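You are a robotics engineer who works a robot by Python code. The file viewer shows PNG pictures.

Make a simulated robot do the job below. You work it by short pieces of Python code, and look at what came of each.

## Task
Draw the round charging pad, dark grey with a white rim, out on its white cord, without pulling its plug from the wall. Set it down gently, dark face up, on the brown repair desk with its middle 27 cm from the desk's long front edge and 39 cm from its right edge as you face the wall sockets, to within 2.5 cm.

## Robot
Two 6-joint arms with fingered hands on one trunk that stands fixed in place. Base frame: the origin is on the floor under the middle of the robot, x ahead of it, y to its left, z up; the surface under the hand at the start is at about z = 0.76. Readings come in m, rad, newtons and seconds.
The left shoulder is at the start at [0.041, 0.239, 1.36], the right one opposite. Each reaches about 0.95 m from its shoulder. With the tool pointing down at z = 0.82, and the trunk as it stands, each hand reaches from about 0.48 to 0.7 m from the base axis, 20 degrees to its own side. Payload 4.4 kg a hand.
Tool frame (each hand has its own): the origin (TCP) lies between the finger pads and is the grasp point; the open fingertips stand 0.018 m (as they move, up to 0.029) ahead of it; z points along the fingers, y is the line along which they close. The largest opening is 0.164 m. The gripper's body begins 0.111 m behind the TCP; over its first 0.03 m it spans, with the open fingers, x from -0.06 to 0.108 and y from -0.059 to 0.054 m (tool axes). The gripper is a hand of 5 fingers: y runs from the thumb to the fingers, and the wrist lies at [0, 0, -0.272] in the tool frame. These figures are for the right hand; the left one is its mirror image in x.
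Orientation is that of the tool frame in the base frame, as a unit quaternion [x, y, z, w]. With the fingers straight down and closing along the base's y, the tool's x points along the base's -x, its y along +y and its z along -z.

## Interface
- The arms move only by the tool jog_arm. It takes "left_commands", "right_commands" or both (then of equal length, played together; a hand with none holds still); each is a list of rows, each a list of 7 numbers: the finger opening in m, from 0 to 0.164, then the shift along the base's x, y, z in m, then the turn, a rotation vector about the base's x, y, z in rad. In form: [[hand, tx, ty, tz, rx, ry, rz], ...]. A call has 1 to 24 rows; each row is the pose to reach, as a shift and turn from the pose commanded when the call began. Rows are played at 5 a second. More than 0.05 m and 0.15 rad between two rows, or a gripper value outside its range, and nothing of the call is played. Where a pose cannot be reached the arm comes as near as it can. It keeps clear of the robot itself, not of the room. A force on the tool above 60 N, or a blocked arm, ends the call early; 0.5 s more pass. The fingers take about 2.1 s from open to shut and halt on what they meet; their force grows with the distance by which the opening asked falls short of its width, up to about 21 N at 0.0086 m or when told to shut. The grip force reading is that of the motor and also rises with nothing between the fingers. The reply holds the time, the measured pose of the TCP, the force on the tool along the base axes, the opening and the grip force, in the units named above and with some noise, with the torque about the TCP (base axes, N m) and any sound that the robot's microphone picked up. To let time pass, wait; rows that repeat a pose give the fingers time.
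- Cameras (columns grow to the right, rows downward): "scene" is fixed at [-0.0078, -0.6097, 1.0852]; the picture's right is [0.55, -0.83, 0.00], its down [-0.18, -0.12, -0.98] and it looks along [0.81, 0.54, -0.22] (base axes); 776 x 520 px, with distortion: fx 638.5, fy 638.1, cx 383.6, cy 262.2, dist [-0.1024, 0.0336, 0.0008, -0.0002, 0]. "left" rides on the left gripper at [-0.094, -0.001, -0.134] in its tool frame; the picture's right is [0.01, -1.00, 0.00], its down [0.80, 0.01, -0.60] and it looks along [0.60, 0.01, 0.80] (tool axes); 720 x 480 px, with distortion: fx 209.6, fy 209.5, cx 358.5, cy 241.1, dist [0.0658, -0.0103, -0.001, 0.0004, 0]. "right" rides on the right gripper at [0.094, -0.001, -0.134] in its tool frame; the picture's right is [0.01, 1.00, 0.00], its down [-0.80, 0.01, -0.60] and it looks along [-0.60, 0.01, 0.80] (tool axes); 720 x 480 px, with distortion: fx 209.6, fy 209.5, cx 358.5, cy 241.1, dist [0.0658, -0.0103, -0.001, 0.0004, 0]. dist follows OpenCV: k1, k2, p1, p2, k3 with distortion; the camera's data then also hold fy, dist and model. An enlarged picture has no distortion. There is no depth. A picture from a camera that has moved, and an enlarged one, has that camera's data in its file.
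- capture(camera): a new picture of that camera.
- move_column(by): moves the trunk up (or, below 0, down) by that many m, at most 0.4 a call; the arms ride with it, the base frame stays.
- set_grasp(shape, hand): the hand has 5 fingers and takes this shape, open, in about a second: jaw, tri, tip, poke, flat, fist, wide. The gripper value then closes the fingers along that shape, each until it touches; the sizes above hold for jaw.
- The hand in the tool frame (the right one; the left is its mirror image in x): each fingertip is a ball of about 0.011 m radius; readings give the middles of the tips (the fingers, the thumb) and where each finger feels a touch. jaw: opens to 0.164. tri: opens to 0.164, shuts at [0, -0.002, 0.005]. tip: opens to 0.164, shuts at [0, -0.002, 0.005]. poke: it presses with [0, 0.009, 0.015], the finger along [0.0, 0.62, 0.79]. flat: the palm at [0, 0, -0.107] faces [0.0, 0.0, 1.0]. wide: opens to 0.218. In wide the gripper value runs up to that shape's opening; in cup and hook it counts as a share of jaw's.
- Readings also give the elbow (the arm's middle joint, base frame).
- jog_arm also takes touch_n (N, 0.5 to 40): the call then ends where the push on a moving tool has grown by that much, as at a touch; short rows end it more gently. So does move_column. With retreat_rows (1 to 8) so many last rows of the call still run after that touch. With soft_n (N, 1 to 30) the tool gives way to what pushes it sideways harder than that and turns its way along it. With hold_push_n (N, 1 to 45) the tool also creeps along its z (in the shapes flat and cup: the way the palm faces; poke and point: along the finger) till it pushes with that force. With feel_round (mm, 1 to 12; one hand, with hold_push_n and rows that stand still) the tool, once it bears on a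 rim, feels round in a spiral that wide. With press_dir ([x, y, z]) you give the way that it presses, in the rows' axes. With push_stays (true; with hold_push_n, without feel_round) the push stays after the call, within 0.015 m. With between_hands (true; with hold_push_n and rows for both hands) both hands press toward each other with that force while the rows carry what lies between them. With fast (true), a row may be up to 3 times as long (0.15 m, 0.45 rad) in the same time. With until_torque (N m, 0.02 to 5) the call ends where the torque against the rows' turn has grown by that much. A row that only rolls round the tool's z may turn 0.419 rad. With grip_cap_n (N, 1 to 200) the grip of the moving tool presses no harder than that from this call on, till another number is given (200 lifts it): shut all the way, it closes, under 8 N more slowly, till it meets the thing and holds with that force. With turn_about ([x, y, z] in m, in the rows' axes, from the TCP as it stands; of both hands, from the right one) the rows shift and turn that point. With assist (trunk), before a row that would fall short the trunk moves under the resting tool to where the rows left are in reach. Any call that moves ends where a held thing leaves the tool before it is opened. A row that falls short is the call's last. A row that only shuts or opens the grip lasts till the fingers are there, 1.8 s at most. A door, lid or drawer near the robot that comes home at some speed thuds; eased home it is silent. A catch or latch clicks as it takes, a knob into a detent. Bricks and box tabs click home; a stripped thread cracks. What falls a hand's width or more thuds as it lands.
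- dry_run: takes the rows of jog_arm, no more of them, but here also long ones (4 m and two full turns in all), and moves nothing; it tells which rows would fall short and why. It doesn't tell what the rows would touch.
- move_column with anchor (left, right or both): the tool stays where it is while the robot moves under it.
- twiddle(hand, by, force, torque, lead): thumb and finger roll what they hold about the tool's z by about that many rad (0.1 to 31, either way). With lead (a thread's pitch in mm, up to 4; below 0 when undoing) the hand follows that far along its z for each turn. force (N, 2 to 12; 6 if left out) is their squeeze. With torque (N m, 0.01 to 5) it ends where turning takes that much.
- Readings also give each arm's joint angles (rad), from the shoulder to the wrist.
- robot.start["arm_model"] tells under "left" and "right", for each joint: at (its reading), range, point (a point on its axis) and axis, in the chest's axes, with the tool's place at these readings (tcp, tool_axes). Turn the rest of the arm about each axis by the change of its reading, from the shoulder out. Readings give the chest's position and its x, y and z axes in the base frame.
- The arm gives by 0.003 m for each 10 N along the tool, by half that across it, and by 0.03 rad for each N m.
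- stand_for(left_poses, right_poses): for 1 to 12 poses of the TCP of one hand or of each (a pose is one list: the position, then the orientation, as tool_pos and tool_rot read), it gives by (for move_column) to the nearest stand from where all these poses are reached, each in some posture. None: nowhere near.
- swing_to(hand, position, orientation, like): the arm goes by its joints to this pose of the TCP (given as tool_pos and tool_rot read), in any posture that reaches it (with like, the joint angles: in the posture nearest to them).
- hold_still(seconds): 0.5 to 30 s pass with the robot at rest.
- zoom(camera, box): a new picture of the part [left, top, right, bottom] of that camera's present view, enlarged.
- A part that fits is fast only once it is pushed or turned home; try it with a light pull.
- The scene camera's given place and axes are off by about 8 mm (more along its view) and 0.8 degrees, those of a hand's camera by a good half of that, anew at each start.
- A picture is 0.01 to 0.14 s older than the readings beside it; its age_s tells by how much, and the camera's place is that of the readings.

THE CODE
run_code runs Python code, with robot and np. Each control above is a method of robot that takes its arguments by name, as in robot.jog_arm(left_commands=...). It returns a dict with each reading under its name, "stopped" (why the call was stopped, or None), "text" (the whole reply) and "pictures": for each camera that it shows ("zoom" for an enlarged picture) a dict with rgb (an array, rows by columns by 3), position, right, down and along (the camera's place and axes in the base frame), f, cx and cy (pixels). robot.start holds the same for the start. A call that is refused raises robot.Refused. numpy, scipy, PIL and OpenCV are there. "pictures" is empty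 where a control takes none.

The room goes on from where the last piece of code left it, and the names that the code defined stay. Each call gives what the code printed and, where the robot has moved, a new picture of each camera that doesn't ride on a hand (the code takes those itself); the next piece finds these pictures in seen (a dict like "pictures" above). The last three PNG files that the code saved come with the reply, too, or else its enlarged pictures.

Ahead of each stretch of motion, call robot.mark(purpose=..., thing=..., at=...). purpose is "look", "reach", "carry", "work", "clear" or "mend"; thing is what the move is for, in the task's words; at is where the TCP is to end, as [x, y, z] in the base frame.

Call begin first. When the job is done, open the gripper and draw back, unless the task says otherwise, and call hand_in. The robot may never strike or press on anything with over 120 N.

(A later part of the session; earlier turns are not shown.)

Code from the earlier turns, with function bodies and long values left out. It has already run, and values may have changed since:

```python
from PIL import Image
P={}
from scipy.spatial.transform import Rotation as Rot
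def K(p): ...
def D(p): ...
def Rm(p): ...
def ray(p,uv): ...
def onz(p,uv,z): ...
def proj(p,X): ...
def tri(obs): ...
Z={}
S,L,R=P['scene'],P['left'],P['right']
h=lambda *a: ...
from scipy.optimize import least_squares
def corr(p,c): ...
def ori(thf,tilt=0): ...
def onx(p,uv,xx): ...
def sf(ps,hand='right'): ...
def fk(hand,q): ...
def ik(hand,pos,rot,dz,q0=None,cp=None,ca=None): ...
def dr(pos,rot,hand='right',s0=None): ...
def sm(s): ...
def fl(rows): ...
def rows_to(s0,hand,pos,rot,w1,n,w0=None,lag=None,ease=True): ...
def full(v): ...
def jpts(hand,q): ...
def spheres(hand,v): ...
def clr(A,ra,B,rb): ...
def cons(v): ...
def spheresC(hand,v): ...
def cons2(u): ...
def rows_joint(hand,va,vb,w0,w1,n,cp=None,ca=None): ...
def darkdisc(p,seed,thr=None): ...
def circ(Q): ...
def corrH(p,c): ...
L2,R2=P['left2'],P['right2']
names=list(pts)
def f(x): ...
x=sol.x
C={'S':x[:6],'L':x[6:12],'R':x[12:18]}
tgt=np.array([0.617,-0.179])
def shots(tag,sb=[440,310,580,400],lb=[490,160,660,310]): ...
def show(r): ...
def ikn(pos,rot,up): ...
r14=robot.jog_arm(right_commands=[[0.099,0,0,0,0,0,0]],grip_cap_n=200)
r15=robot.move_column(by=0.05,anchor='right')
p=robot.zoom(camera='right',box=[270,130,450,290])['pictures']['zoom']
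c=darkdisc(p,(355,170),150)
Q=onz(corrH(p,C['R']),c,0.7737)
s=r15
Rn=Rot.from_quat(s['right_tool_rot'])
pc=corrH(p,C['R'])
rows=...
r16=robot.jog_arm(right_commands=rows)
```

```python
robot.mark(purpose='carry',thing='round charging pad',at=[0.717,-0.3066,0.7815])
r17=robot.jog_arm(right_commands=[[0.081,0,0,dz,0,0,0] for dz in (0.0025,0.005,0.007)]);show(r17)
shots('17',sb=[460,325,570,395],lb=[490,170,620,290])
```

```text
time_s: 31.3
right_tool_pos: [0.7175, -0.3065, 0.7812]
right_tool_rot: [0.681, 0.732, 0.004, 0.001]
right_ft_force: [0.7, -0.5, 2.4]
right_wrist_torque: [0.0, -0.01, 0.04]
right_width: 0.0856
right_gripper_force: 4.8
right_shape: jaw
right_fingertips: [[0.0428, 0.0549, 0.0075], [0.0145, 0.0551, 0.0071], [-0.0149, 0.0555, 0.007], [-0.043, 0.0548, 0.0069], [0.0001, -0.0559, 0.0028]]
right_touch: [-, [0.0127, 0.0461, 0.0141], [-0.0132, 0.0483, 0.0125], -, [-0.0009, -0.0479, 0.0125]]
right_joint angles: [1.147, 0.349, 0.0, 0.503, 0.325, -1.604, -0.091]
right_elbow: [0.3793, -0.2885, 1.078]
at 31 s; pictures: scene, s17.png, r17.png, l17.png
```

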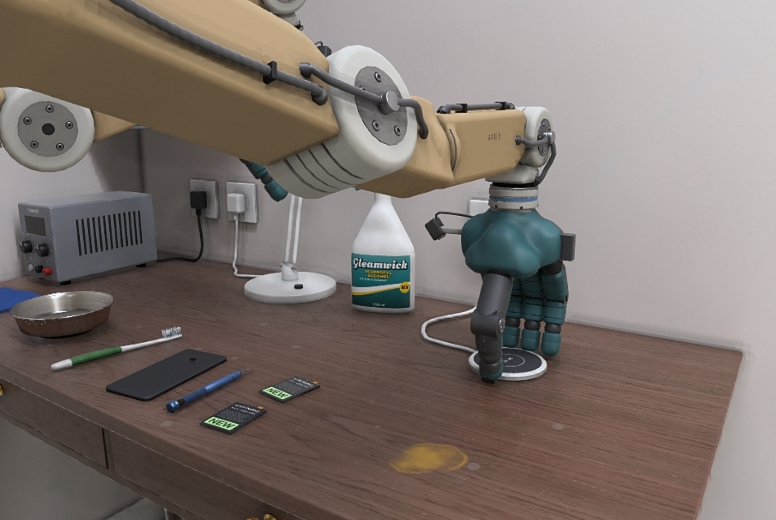

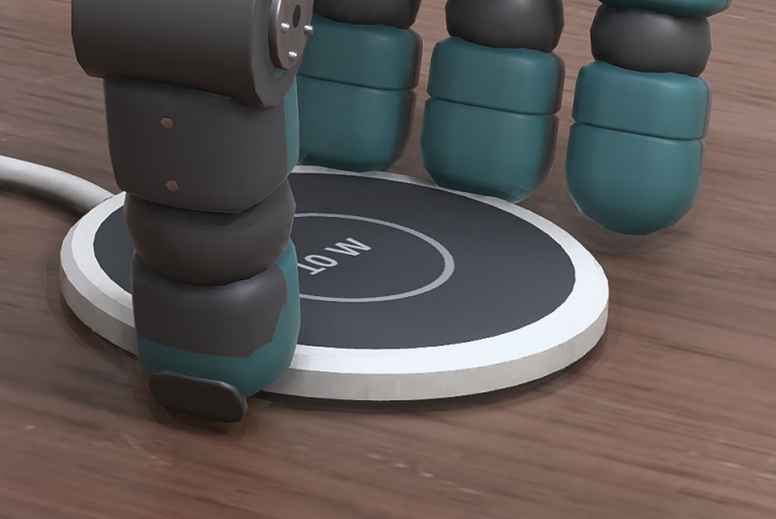

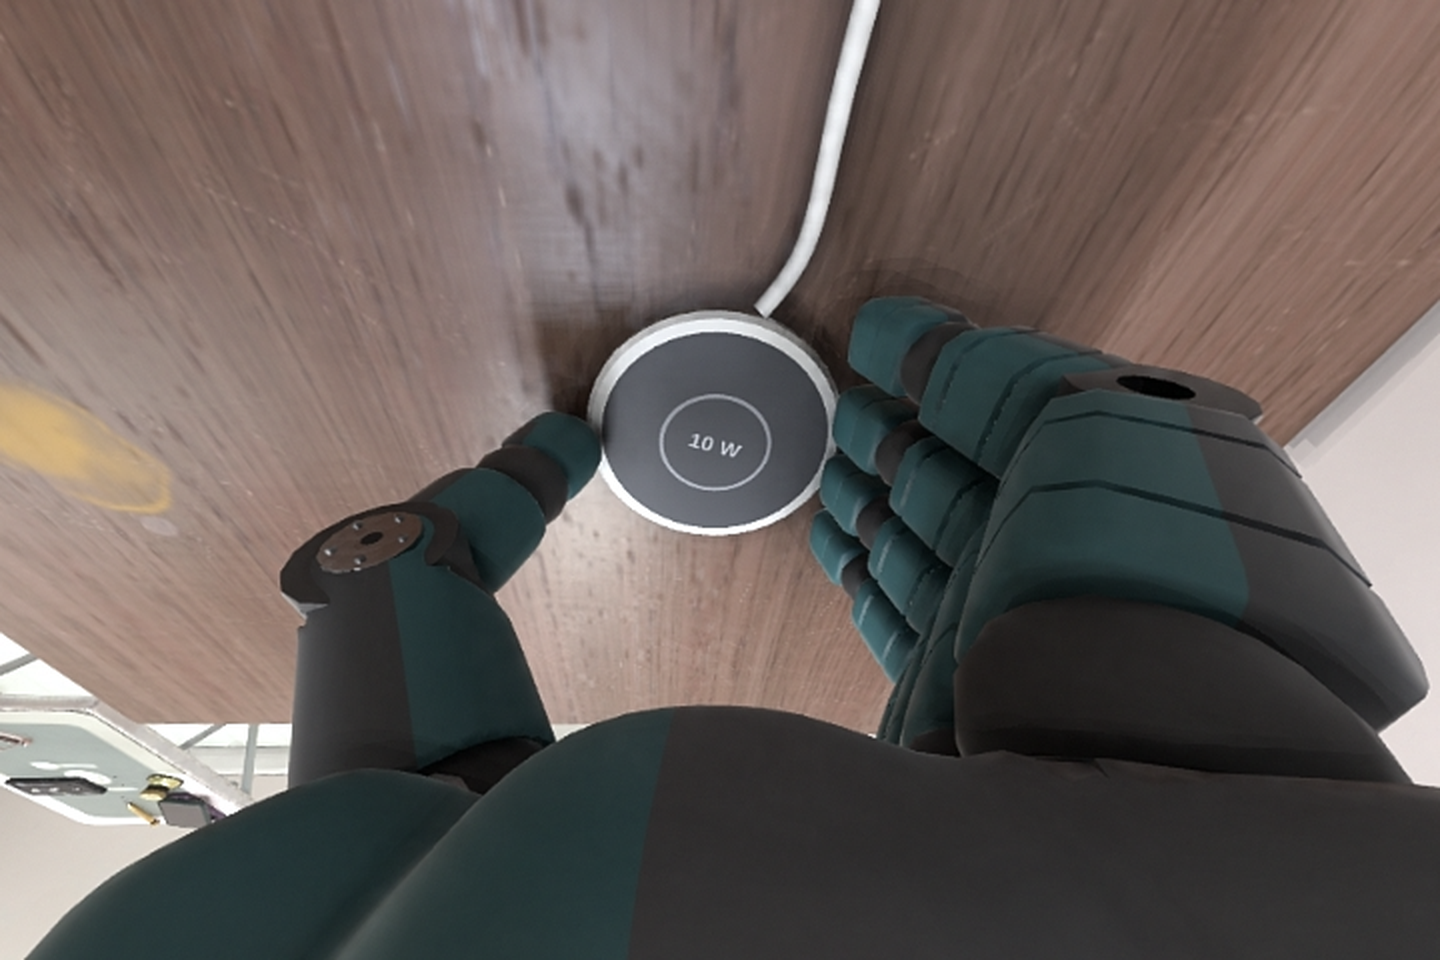

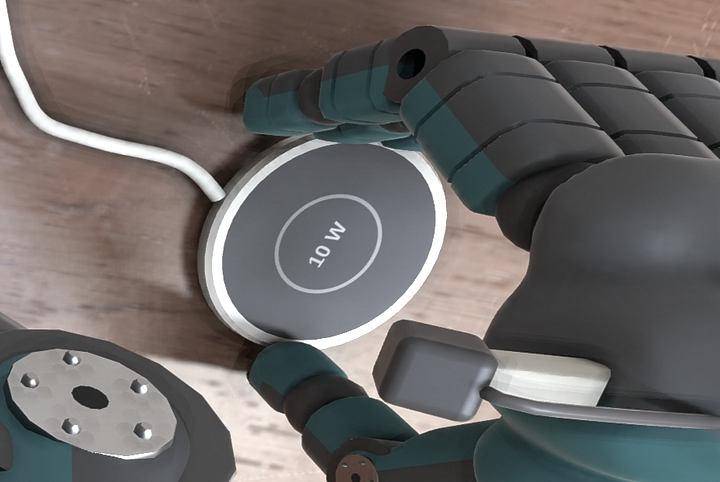

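```python
sol=least_squares(lambda x:np.r_[f(x),(x[18]-0.759)/0.0007],x);x=sol.x
C={'S':x[:6],'L':x[6:12],'R':x[12:18]};zd=x[18];W={n:x[19+3*i:22+3*i] for i,n in enumerate(names)}
print(sol.cost,zd,W['pad'],W['plug'])
z=zd-0.002
fx=np.r_[onz(corrH(R,C['R']),[h(590,51),h(800,57),h(1000,57),h(1200,55),h(1430,50)],z)[:,0],onz(corrH(R2,C['R']),[h(5,390),h(80,470),h(215,612)],z)[:,0],onz(corrH(L2,C['L']),[h(600,742),h(820,777),h(1200,855)],z)[:,0]]
ry=np.r_[onz(corrH(R,C['R']),[h(571,70),h(597,260),h(620,410),h(646,610)],z)[:,1],onz(corrH(R2,C['R']),[h(240,621),h(520,624),h(880,634)],z)[:,1]]
print(fx,ry)
tgt=np.array([fx.mean()+0.27,ry.mean()+0.39]);print(tgt)
s=r17;d=tgt-np.array(s['right_tool_pos'][:2]);n=20;rowsD=[]
for i in range(1,n+1):
    u=i/n;sv=0.7*sm(u)+0.3*u
    rowsD.append([0.081,d[0]*(1-(1-sv)**1.35),d[1]*sv**1.3,-0.0014*min(1,i/2),0,0,-np.radians(58)*(1-(1-sv)**1.4)])
rowsD=fl(rowsD);print(np.array(rowsD)[::3]);print(robot.dry_run(right_commands=rowsD)['text'])
```

```text
17.738523013048855 0.7592422516240667 [ 0.7247 -0.3074  0.7704] [ 0.9243 -0.1793  0.8641]
[0.347  0.3473 0.3482 0.3497 0.3484 0.3467 0.3461 0.3451 0.3463 0.3506
 0.3503] [-0.5669 -0.569  -0.5684 -0.5708 -0.5684 -0.5694 -0.5686]
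[ 0.6178 -0.1788]
[[ 0.081  -0.0027  0.0008 -0.0007  0.      0.     -0.0283]
 [ 0.081  -0.0174  0.0093 -0.0014  0.      0.     -0.1831]
 [ 0.081  -0.0384  0.027  -0.0014  0.      0.     -0.4006]
 [ 0.081  -0.0606  0.0519 -0.0014  0.      0.     -0.6287]
 [ 0.081  -0.0799  0.08   -0.0014  0.      0.     -0.8227]
 [ 0.081  -0.0932  0.1061 -0.0014  0.      0.     -0.9523]
 [ 0.081  -0.0992  0.1244 -0.0014  0.      0.     -1.008 ]]
every row is in reach
right fingertips at the last pose, as now bent (base frame): [[0.685, -0.198, 0.774], [0.662, -0.215, 0.774], [0.639, -0.232, 0.774], [0.615, -0.249, 0.774], [0.585, -0.134, 0.776]]
at 31 s; pictures: scene
```

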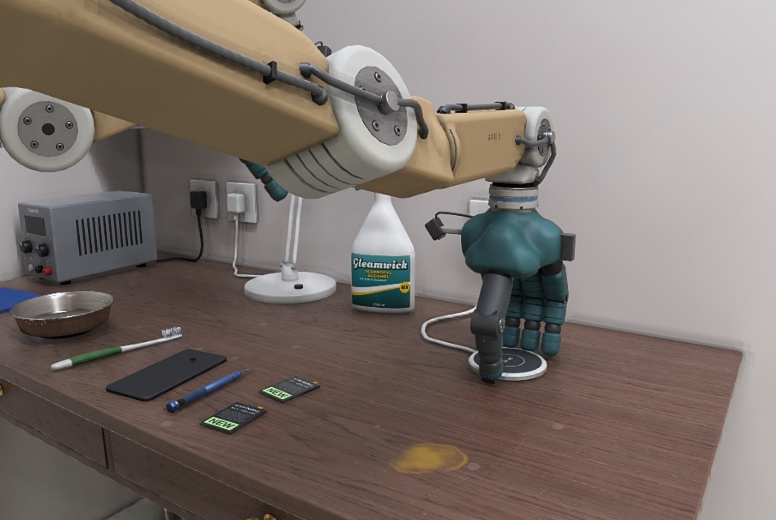

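```python
robot.mark(purpose='carry',thing='round charging pad',at=[0.6178,-0.1788,0.780])
r18=robot.jog_arm(right_commands=rowsD);show(r18)
shots('18',sb=[300,180,560,400],lb=[380,100,640,360])
```

```text
time_s: 35.7
right_tool_pos: [0.6178, -0.1781, 0.7836]
right_tool_rot: [0.951, 0.308, 0.003, 0.009]
right_ft_force: [1.0, -1.9, 6.0]
right_wrist_torque: [-0.05, -0.01, 0.02]
right_width: 0.0832
right_gripper_force: 5.0
right_shape: jaw
right_fingertips: [[0.0434, 0.0532, 0.0066], [0.0137, 0.0537, 0.0073], [-0.014, 0.0537, 0.0069], [-0.0429, 0.0541, 0.007], [0.0003, -0.0557, 0.0025]]
right_touch: [-, [0.0128, 0.0464, 0.0134], [-0.0141, 0.0473, 0.0142], -, [-0.0009, -0.0473, 0.0114]]
right_joint angles: [0.794, 0.096, 0.0, 1.3, 0.141, -1.998, 1.159]
right_elbow: [0.3074, -0.2358, 0.9491]
at 36 s; pictures: scene, s18.png, r18.png, l18.png
```

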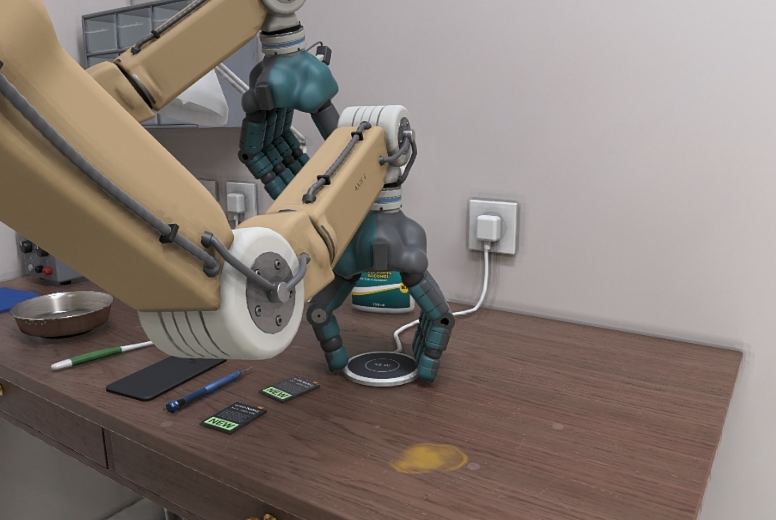

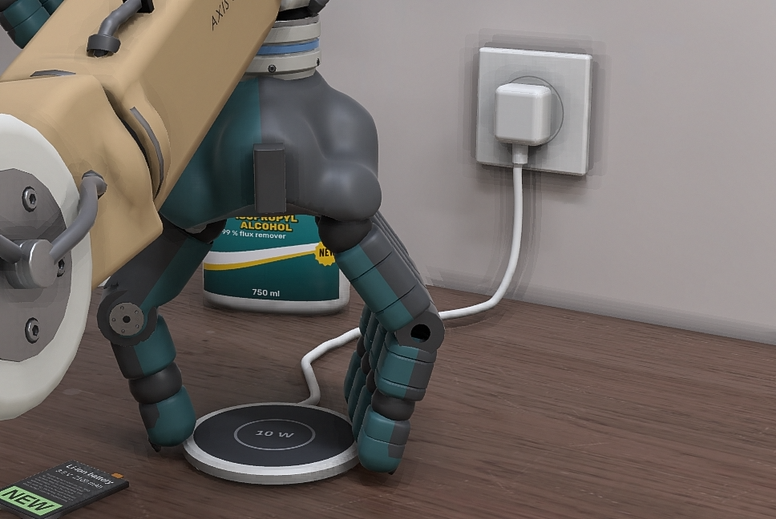

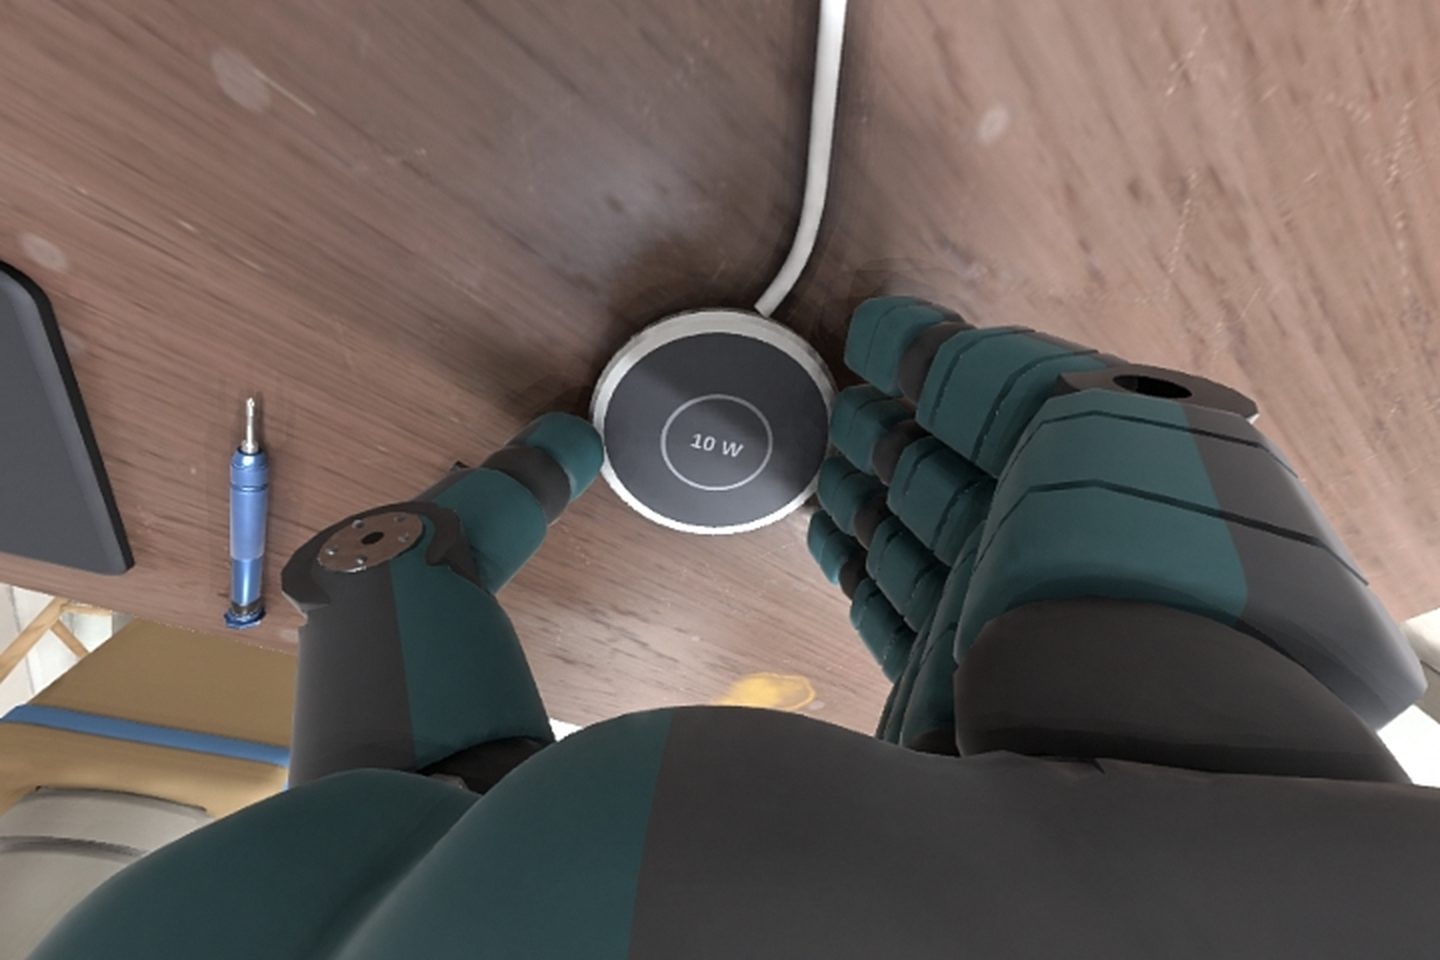

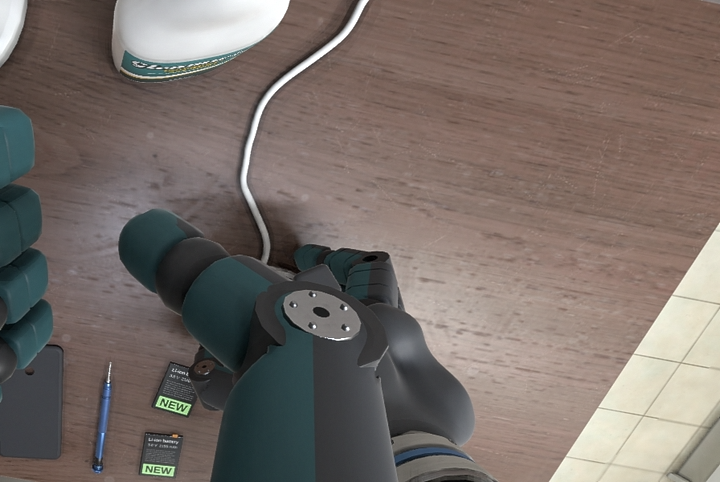

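```python
c1=onz(corrH(P['r18'],C['R']),[h(717,444)],0.7725)[0];c2=onz(corrH(Z['s18'],C['S']),[(274,434)],0.7704)[0]
print(c1,c2,tgt)
if np.linalg.norm(c1[:2]-tgt)<0.008:
    robot.mark(purpose='clear',thing='round charging pad',at=[0.6178,-0.1785,0.94])
    r19=robot.jog_arm(right_commands=[[0.12,0,0,0,0,0,0]]);show(r19)
    if r19['right_width']>0.11:
        r20=robot.move_column(by=0.16);print(r20['text'])
    shots('20',sb=[300,180,560,410],lb=[380,100,640,360])
```

```text
[ 0.6191 -0.1799  0.7725] [ 0.6159 -0.18    0.7704] [ 0.6178 -0.1788]
time_s: 37.6
right_tool_pos: [0.618, -0.1802, 0.783]
right_tool_rot: [0.951, 0.308, 0.003, 0.008]
right_ft_force: [0.0, -0.1, -0.4]
right_mean force: [-0.19, 0.39, 1.46]
right_wrist_torque: [-0.01, 0.02, 0.03]
right_width: 0.1226
right_gripper_force: 0.1
right_shape: jaw
right_fingertips: [[0.0428, 0.0709, 0.0066], [0.0141, 0.0712, 0.0069], [-0.014, 0.0707, 0.0076], [-0.0431, 0.0706, 0.0071], [0.0004, -0.0748, 0.0041]]
right_joint angles: [0.794, 0.099, 0.0, 1.304, 0.147, -2.004, 1.159]
right_elbow: [0.3035, -0.2381, 0.9486]
time_s: 40.1
left_tool_pos: [0.7103, 0.0118, 1.1499]
left_tool_rot: [-0.096, 0.98, 0.034, 0.169]
left_ft_force: [0.5, -1.4, -0.3]
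left_wrist_torque: [-0.01, 0.0, -0.01]
left_width: 0.0304
left_gripper_force: 0.0
left_shape: jaw
left_fingertips: [[-0.043, 0.0253, 0.006], [-0.0137, 0.0255, 0.0059], [0.014, 0.0264, 0.0058], [0.0423, 0.0263, 0.0056], [0.0002, -0.0285, 0.0028]]
left_joint angles: [1.267, -0.117, 0.0, 1.019, -0.079, -1.915, 2.154]
left_elbow: [0.3604, 0.1214, 1.2482]
right_tool_pos: [0.619, -0.1777, 0.9395]
right_tool_rot: [0.951, 0.308, 0.002, 0.006]
right_ft_force: [-0.5, -0.4, 1.1]
right_wrist_torque: [0.0, -0.01, -0.03]
right_width: 0.1222
right_gripper_force: 0.0
right_shape: jaw
right_fingertips: [[0.0428, 0.0709, 0.0066], [0.0141, 0.0712, 0.0069], [-0.014, 0.0707, 0.0076], [-0.0431, 0.0706, 0.0071], [0.0004, -0.0748, 0.0041]]
right_joint angles: [0.784, 0.089, 0.0, 1.25, 0.145, -1.976, 1.154]
right_elbow: [0.3016, -0.2355, 1.1116]
trunk travel left (down, up): [-0.597, 0.145]
chest position: [0.0128, -0.0024, 1.343]
chest axes: [[0.9999, 0.0, -0.0133], [0.0, 1.0, 0.0013], [0.0133, -0.0013, 0.9999]]
at 40 s; pictures: scene, s20.png, r20.png, l20.png
```

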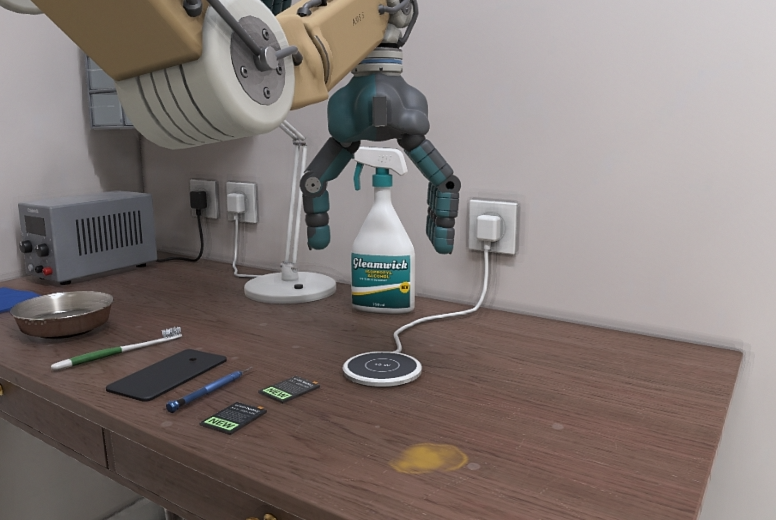

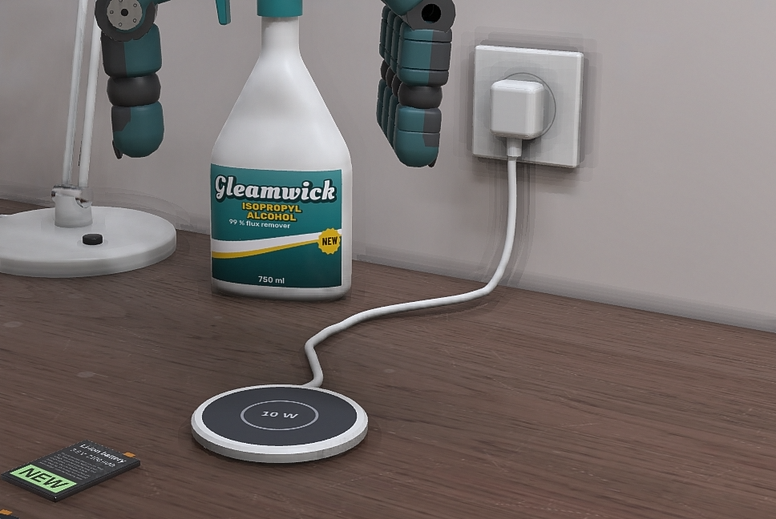

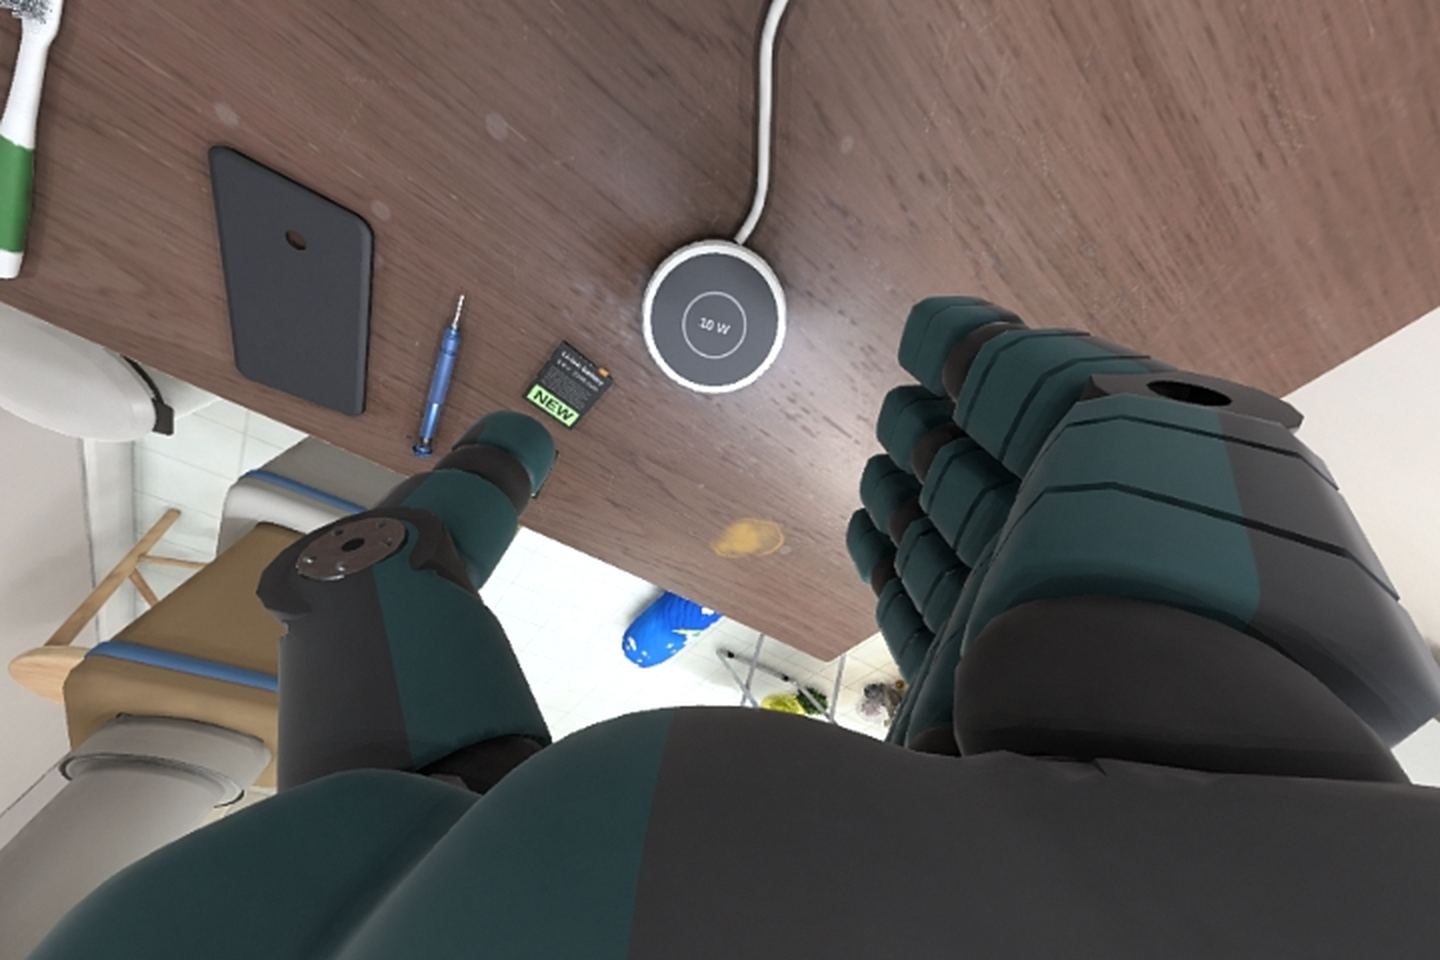

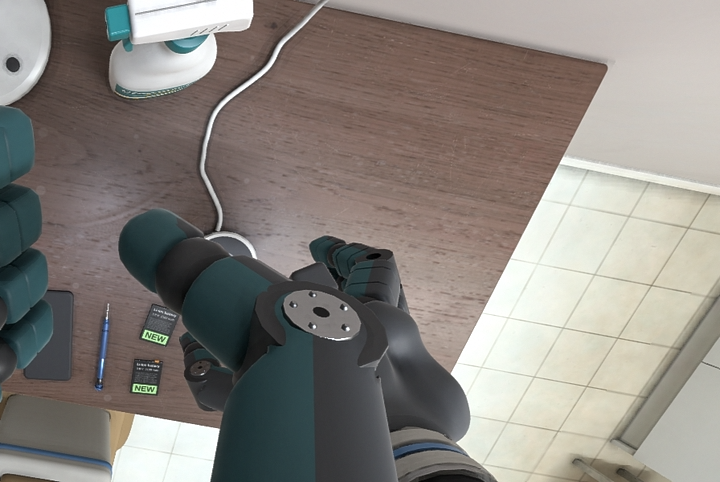

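```python
pc=corrH(P['r20'],C['R'])
c=onz(pc,[h(714,325)],0.7704)[0];cs=onz(corrH(Z['s20'],C['S']),[(280,414)],0.7704)[0]
fe=onz(pc,[h(10,305),h(250,409),h(560,543),h(810,655)],0.757);re=onz(pc,[h(850,647),h(1300,388),h(1430,313)],0.757)
print(c,cs,fe,re)
print('from front',c[0]-fe[:,0].mean(),cs[0]-fx.mean(),'from right',c[1]-re[:,1].mean(),cs[1]-ry.mean())
a=P['scene']['rgb'];b=robot.capture(camera='scene')['pictures']['scene']['rgb']
Image.fromarray(np.vstack([a[170:460],b[170:460]])).save('cmp.png')
```

```text
[ 0.62   -0.1799  0.7704] [ 0.6173 -0.1798  0.7704] [[ 0.3509  0.1813  0.757 ]
 [ 0.3504  0.0611  0.757 ]
 [ 0.3493 -0.1856  0.757 ]
 [ 0.3501 -0.538   0.757 ]] [[ 0.3941 -0.5666  0.757 ]
 [ 0.837  -0.5722  0.757 ]
 [ 0.9041 -0.5732  0.757 ]]
from front 0.2698071591506256 0.26952366247852244 from right 0.3907477508309479 0.38894916305696586
at 40 s; pictures: cmp.png
```

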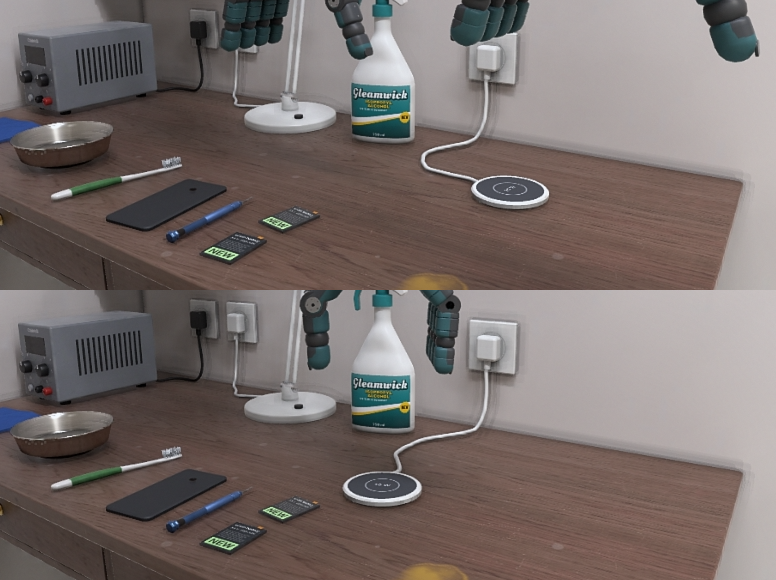

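Request:
hand_in()

```text
Handed in.
```

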